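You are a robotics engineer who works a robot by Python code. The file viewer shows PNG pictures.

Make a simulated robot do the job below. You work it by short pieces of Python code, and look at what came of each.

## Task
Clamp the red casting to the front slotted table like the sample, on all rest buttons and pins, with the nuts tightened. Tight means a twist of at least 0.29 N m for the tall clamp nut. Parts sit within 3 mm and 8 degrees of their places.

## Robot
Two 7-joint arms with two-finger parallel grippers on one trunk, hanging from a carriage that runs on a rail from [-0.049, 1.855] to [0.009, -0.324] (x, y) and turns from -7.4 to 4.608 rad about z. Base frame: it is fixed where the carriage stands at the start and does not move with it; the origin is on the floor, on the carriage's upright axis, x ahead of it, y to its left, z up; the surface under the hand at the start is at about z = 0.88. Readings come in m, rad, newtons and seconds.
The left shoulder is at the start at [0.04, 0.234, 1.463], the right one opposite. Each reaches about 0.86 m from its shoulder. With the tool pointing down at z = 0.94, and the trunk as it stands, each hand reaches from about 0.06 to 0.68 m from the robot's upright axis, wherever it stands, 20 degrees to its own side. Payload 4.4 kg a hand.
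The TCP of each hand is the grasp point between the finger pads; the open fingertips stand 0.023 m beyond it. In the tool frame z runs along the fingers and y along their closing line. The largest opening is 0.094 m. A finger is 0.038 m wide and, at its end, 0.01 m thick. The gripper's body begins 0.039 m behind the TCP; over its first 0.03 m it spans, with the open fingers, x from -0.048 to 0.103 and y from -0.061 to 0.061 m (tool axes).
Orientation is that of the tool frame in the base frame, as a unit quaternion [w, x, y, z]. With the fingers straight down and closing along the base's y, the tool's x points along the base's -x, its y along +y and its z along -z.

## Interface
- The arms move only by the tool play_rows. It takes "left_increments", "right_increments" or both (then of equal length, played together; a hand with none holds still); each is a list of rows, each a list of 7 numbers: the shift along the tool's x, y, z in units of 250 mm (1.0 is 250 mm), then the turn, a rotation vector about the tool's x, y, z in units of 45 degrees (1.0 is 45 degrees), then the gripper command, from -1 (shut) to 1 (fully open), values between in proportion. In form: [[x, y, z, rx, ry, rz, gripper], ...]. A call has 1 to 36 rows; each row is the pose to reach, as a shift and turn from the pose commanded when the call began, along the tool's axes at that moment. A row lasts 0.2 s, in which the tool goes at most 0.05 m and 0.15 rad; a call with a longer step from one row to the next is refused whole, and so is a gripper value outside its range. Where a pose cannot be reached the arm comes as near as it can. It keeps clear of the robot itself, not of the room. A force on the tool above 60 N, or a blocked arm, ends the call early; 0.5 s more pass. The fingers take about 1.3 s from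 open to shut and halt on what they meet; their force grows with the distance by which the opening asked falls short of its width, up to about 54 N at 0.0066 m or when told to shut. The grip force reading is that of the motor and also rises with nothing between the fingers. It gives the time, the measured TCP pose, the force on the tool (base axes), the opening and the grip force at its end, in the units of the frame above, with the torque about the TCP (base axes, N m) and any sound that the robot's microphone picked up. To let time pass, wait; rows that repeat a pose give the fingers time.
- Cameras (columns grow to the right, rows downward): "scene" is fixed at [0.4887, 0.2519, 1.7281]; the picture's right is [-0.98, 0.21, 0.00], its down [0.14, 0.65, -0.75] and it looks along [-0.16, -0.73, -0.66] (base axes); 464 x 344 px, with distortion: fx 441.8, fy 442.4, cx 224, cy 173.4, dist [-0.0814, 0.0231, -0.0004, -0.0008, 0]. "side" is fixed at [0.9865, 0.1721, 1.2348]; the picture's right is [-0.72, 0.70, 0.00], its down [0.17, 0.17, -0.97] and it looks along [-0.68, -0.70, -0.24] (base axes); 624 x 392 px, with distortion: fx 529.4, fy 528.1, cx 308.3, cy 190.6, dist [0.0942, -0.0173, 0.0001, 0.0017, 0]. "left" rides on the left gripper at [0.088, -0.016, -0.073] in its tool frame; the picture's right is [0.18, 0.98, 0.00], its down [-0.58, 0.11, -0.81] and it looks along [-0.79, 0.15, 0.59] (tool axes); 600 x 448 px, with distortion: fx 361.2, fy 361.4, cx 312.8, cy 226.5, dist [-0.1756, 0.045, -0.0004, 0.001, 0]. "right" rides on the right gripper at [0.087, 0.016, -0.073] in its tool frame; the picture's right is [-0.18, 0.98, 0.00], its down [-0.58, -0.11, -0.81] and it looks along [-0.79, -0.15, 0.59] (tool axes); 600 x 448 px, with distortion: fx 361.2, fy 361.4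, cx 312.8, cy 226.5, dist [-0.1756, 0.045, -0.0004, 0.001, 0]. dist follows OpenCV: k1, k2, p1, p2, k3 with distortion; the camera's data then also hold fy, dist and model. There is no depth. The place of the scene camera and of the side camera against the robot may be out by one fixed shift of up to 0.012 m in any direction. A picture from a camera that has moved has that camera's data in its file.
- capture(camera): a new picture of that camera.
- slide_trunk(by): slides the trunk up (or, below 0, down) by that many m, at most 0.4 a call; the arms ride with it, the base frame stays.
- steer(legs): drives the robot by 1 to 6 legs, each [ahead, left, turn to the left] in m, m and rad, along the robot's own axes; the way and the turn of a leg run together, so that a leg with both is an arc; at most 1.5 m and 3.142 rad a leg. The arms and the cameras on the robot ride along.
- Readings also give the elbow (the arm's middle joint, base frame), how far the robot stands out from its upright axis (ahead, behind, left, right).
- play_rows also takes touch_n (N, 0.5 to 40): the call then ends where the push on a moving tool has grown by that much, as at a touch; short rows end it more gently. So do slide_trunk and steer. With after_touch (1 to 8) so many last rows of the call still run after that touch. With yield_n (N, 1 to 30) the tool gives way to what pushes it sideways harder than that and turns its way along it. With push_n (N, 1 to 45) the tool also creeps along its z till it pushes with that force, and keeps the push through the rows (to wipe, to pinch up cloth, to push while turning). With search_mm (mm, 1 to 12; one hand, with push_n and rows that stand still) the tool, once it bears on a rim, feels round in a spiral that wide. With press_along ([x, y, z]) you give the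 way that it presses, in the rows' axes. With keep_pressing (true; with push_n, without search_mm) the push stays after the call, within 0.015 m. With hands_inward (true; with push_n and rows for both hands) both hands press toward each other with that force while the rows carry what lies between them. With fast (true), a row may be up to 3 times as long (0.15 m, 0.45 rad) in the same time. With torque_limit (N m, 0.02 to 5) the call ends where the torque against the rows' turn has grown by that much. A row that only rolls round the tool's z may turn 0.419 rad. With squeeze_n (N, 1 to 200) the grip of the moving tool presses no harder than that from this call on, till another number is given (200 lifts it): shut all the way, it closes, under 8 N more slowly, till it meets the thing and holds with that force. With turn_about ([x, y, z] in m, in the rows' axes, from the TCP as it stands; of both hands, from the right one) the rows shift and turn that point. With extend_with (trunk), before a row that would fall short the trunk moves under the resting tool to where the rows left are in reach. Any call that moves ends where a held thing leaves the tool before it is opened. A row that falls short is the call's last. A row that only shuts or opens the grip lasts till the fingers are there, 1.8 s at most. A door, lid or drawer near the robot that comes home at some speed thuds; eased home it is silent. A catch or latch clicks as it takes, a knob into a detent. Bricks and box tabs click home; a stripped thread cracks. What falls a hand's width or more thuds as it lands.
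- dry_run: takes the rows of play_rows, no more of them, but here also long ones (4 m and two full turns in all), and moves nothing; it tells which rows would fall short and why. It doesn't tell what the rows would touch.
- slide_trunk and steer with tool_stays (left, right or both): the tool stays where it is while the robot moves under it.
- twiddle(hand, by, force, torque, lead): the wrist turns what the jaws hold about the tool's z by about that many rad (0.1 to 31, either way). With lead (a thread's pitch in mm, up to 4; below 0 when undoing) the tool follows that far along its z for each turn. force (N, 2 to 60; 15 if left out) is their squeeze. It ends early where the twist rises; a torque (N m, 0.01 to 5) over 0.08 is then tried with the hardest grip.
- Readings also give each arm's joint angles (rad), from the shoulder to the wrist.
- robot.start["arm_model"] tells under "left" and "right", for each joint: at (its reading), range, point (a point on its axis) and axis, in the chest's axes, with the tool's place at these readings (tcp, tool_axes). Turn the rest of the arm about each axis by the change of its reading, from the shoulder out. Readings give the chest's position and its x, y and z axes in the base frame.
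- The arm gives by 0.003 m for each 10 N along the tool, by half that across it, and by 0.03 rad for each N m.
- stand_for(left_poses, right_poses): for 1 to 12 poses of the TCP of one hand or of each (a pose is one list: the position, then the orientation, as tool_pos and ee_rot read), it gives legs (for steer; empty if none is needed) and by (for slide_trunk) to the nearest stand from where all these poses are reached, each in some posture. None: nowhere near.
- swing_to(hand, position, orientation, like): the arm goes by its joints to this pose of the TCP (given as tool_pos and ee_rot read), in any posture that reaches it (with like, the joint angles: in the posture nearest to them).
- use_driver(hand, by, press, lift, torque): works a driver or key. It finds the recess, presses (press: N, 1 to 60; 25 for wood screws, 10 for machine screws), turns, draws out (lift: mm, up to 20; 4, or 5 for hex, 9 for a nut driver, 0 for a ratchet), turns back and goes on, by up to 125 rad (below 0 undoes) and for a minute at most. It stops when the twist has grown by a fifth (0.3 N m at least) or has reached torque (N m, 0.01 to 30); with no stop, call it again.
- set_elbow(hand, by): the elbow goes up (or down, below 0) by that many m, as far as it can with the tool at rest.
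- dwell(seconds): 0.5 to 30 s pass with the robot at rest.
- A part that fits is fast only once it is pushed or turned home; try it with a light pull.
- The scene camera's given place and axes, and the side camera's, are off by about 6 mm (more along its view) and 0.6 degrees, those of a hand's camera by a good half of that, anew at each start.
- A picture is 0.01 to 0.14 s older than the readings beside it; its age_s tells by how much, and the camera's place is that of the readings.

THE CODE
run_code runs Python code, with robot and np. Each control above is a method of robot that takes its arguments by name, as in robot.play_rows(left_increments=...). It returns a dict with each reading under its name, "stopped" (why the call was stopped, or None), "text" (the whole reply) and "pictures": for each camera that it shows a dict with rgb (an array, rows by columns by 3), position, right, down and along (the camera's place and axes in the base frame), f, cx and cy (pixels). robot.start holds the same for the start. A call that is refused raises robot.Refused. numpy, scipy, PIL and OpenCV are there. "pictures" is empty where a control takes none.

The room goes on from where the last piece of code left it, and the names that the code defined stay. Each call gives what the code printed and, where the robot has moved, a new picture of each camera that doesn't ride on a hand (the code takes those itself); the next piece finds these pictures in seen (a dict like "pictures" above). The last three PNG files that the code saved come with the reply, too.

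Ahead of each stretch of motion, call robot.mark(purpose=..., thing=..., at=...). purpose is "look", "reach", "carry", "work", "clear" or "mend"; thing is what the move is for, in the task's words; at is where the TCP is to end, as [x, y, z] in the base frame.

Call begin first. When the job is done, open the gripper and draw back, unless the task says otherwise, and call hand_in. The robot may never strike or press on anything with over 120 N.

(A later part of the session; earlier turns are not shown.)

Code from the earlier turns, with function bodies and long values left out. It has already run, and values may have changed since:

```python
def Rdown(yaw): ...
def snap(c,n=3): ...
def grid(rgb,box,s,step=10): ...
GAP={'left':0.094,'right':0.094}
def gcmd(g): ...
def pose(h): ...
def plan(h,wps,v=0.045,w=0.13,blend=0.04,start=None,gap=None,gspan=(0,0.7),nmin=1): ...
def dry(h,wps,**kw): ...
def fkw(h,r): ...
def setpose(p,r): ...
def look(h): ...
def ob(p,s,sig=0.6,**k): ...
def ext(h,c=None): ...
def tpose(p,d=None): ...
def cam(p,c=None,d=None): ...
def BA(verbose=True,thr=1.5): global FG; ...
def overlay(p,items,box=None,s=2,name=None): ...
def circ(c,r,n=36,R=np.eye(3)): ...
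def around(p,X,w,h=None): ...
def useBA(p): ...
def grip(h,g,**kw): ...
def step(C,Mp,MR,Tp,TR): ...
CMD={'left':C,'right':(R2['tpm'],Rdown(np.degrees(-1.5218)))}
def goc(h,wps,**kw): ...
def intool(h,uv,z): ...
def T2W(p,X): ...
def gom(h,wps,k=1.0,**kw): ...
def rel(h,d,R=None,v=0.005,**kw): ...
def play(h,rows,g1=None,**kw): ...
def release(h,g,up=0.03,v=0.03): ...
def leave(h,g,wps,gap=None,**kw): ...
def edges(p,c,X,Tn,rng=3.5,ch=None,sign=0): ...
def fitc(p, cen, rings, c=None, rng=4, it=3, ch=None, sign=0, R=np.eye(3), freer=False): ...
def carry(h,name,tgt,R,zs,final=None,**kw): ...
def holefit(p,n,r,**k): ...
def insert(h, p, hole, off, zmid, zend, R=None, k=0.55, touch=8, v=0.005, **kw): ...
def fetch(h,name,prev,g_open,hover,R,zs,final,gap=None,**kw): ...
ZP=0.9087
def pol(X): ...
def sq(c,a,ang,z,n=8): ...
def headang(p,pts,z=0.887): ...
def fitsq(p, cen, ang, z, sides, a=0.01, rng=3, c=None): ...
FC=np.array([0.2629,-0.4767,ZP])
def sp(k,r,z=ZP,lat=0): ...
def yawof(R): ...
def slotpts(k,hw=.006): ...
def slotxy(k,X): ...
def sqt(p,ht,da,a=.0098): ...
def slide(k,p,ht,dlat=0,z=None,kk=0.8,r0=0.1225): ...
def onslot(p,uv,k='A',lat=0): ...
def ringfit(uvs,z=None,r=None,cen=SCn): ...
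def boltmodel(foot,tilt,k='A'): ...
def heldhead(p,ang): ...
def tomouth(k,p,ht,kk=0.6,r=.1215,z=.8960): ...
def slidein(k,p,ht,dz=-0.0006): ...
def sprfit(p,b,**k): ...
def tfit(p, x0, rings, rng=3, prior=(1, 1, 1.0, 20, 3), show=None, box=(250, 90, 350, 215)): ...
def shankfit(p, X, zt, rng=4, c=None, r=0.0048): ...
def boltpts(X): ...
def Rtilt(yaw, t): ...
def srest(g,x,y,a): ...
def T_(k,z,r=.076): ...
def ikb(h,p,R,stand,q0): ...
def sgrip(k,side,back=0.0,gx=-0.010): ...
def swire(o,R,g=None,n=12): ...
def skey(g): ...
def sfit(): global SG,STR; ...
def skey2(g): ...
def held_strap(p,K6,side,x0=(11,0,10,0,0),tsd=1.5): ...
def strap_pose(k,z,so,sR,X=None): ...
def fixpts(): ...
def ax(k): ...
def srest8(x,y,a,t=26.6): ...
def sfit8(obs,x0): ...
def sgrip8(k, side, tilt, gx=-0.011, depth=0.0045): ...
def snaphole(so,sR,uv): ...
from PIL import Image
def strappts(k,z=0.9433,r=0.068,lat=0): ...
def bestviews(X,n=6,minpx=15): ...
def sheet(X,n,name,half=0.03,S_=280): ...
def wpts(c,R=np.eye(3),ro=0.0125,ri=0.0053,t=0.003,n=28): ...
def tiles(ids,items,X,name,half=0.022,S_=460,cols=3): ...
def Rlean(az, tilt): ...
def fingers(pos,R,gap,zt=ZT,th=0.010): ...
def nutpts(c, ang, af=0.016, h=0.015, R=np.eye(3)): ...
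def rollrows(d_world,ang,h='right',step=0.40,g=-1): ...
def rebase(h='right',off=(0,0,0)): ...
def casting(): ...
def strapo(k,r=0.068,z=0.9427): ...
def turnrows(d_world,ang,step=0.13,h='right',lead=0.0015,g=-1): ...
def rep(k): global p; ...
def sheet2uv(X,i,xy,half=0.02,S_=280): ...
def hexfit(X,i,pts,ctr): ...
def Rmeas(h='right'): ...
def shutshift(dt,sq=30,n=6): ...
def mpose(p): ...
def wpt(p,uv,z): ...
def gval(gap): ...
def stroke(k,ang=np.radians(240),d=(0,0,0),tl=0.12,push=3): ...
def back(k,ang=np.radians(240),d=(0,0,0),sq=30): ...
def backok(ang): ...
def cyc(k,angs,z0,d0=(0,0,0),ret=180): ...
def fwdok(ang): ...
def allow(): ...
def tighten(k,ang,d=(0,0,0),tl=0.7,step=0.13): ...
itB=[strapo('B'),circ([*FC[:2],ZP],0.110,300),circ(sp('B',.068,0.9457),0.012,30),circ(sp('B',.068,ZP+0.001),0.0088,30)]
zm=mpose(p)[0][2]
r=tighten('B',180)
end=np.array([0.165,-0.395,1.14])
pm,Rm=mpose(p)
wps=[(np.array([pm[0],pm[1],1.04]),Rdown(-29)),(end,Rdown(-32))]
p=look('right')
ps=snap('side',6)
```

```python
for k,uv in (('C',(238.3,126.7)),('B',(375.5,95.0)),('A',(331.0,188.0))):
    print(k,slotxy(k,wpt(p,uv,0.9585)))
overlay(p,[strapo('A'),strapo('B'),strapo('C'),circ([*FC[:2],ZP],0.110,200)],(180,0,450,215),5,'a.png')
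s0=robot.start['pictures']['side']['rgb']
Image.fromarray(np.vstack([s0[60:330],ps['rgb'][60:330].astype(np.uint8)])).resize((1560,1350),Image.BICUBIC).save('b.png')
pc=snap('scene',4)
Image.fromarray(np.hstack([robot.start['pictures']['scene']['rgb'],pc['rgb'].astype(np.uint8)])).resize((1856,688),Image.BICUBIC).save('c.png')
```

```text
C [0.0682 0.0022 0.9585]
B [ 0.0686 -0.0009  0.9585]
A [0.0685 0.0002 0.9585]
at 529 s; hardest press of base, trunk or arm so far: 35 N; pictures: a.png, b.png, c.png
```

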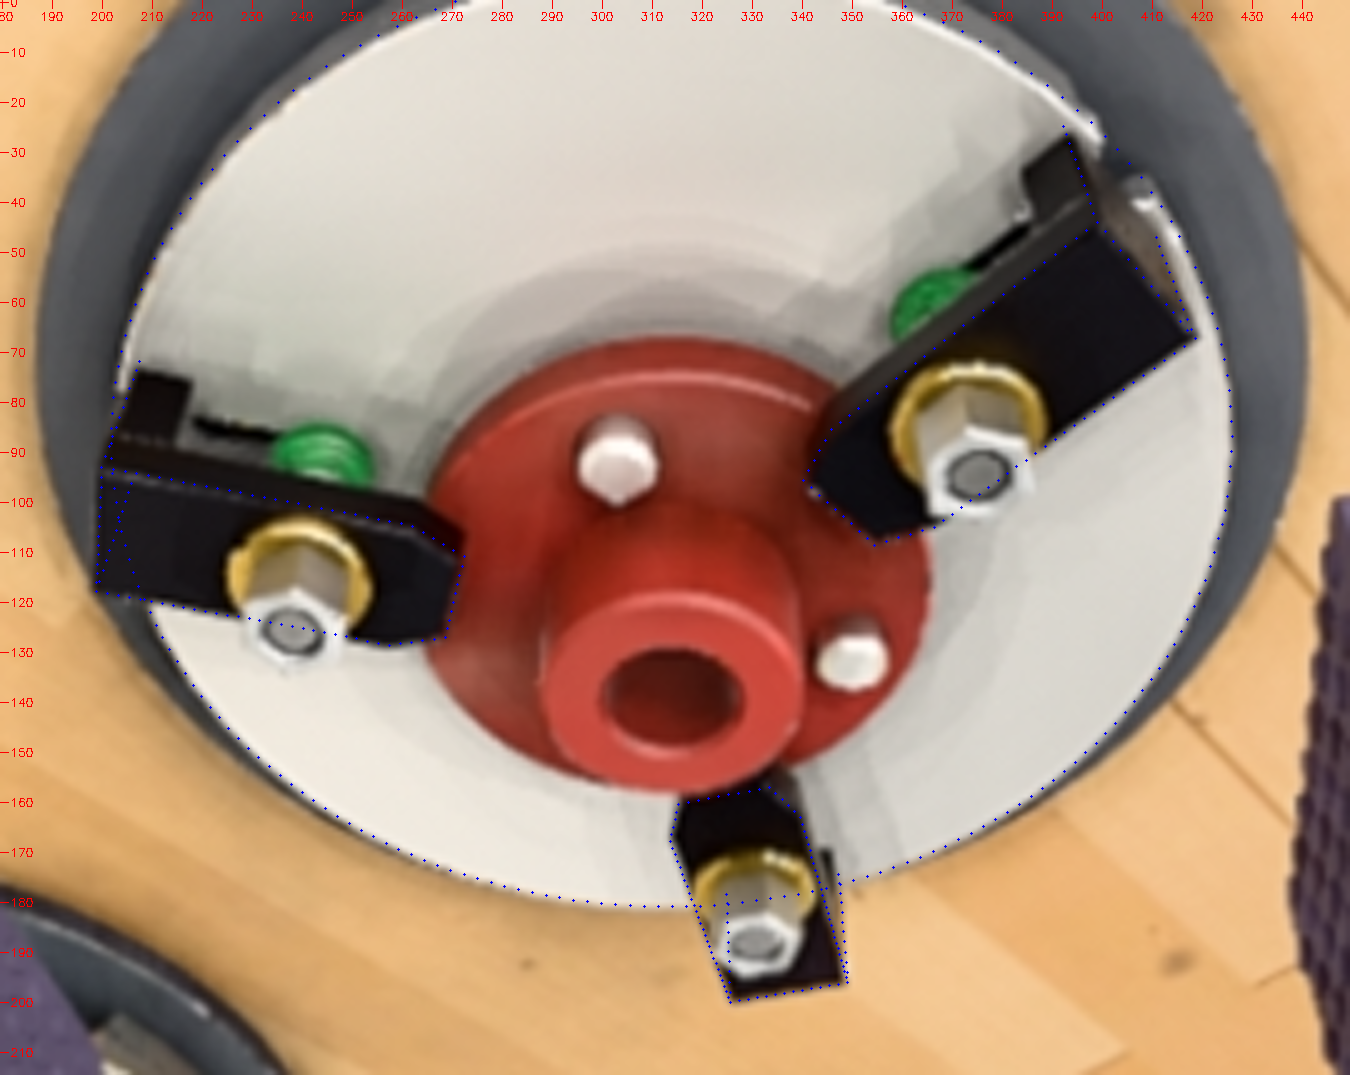

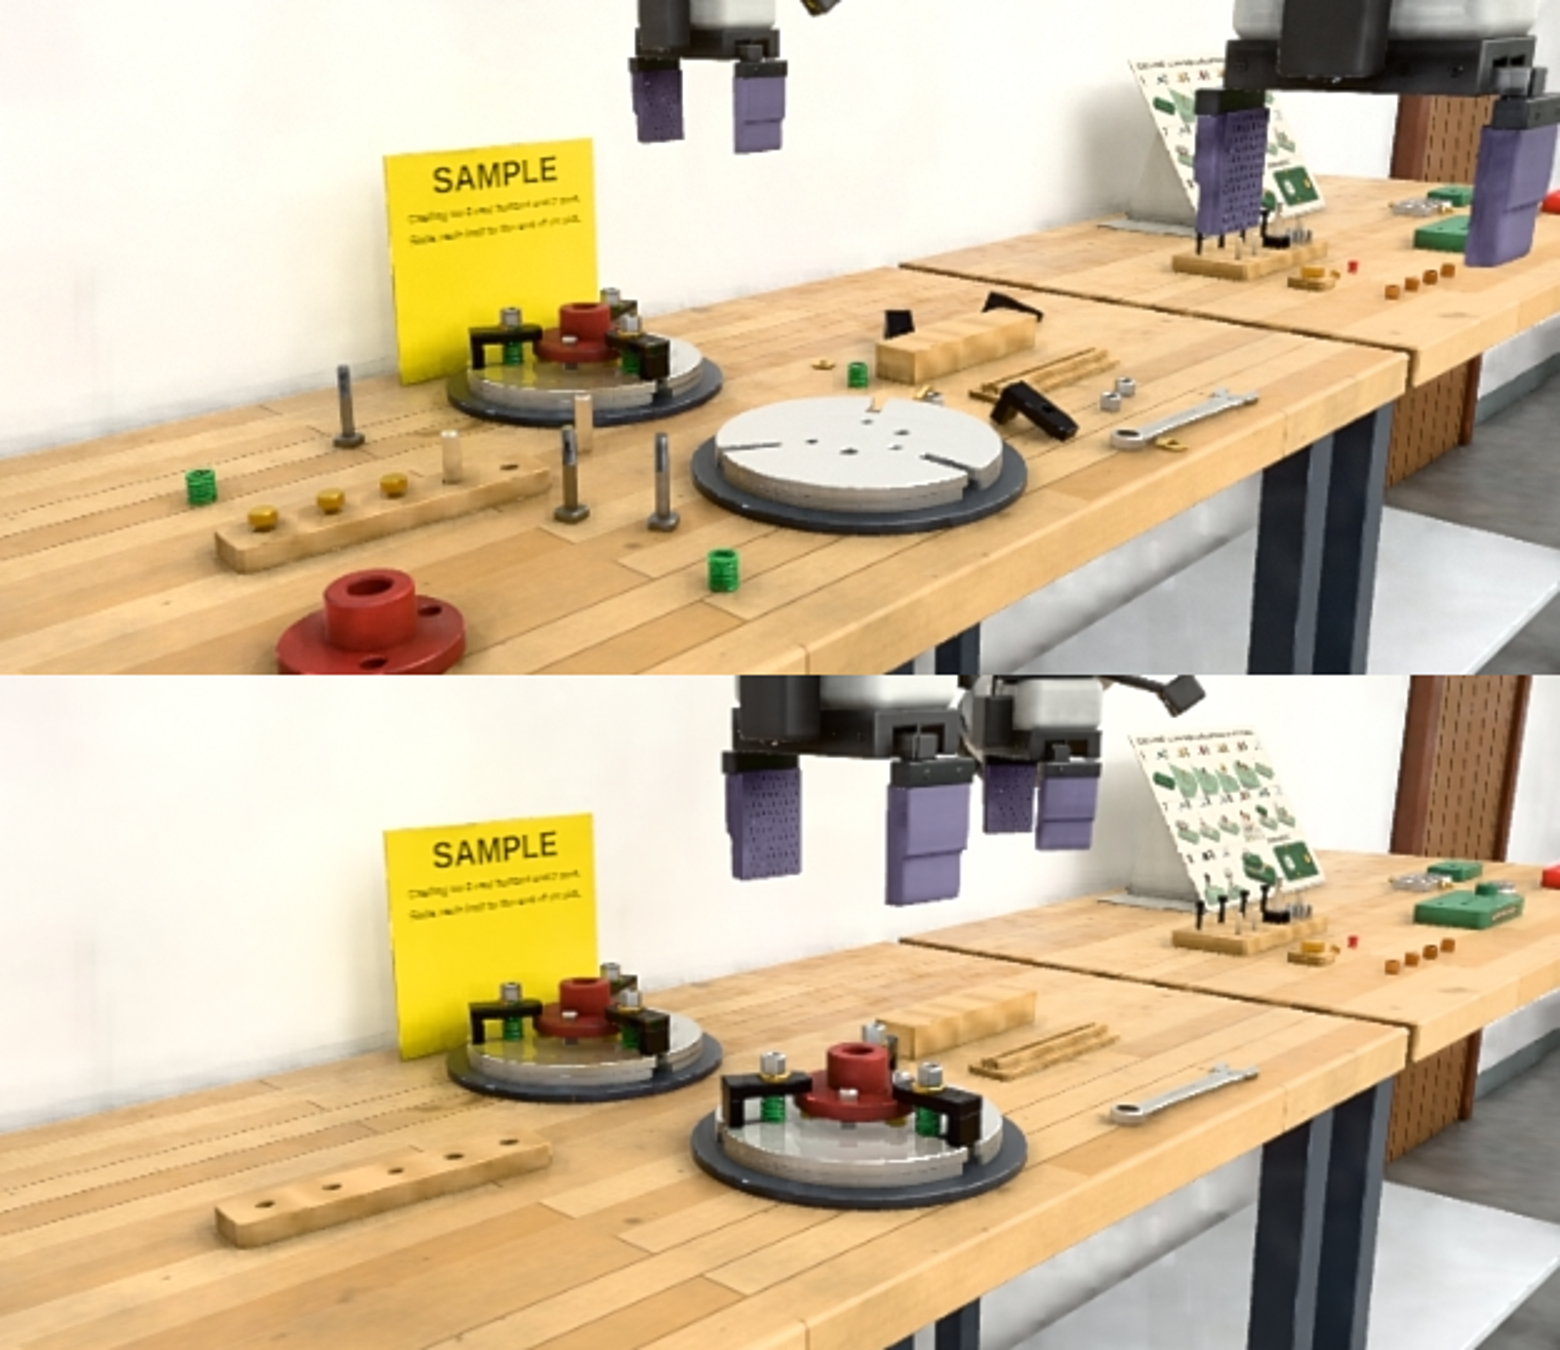

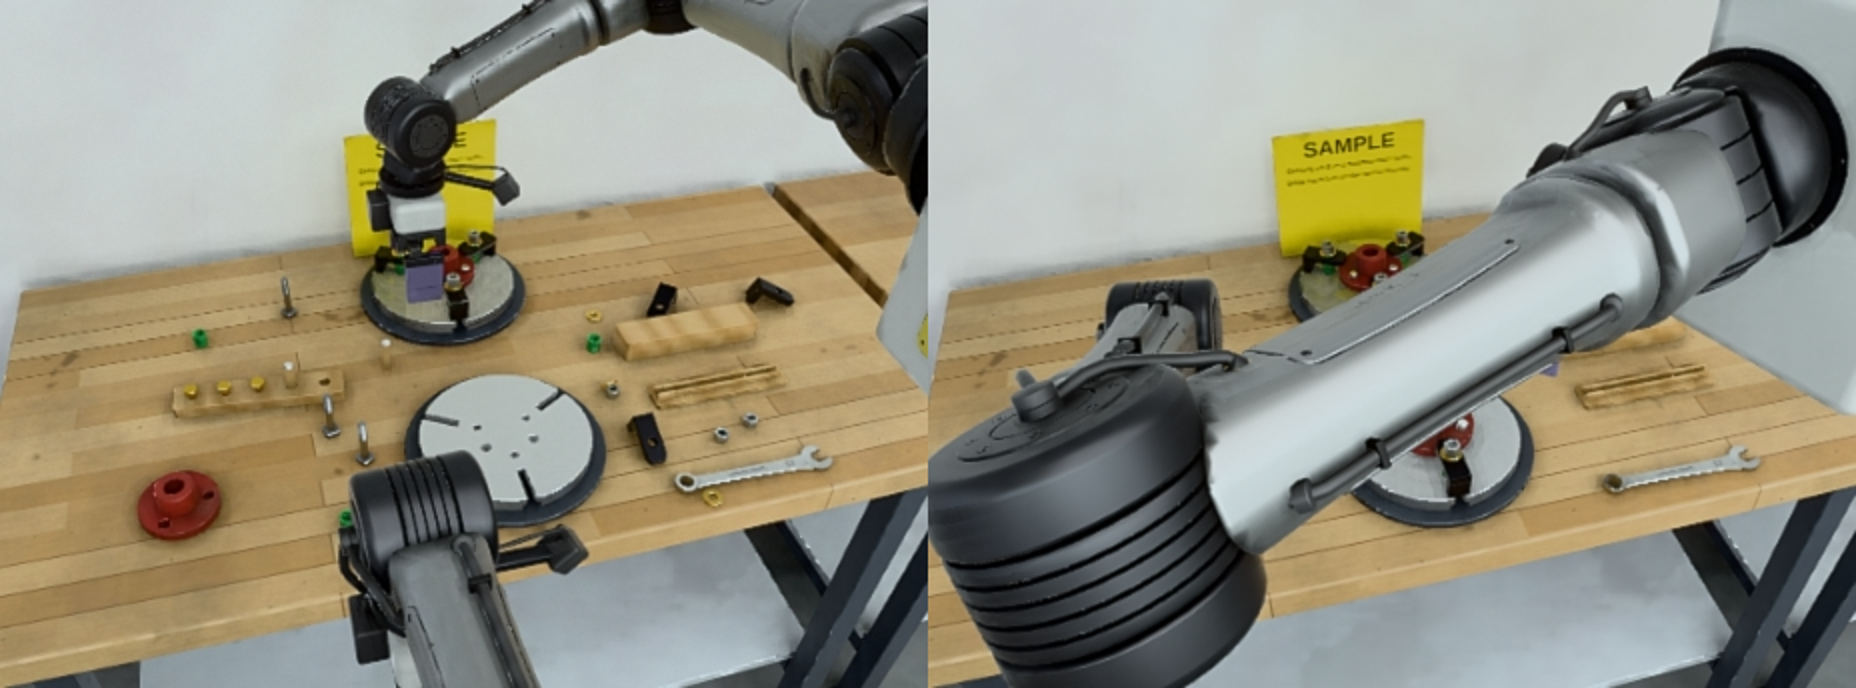

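Request:
hand_in()

```text
Handed in.
```

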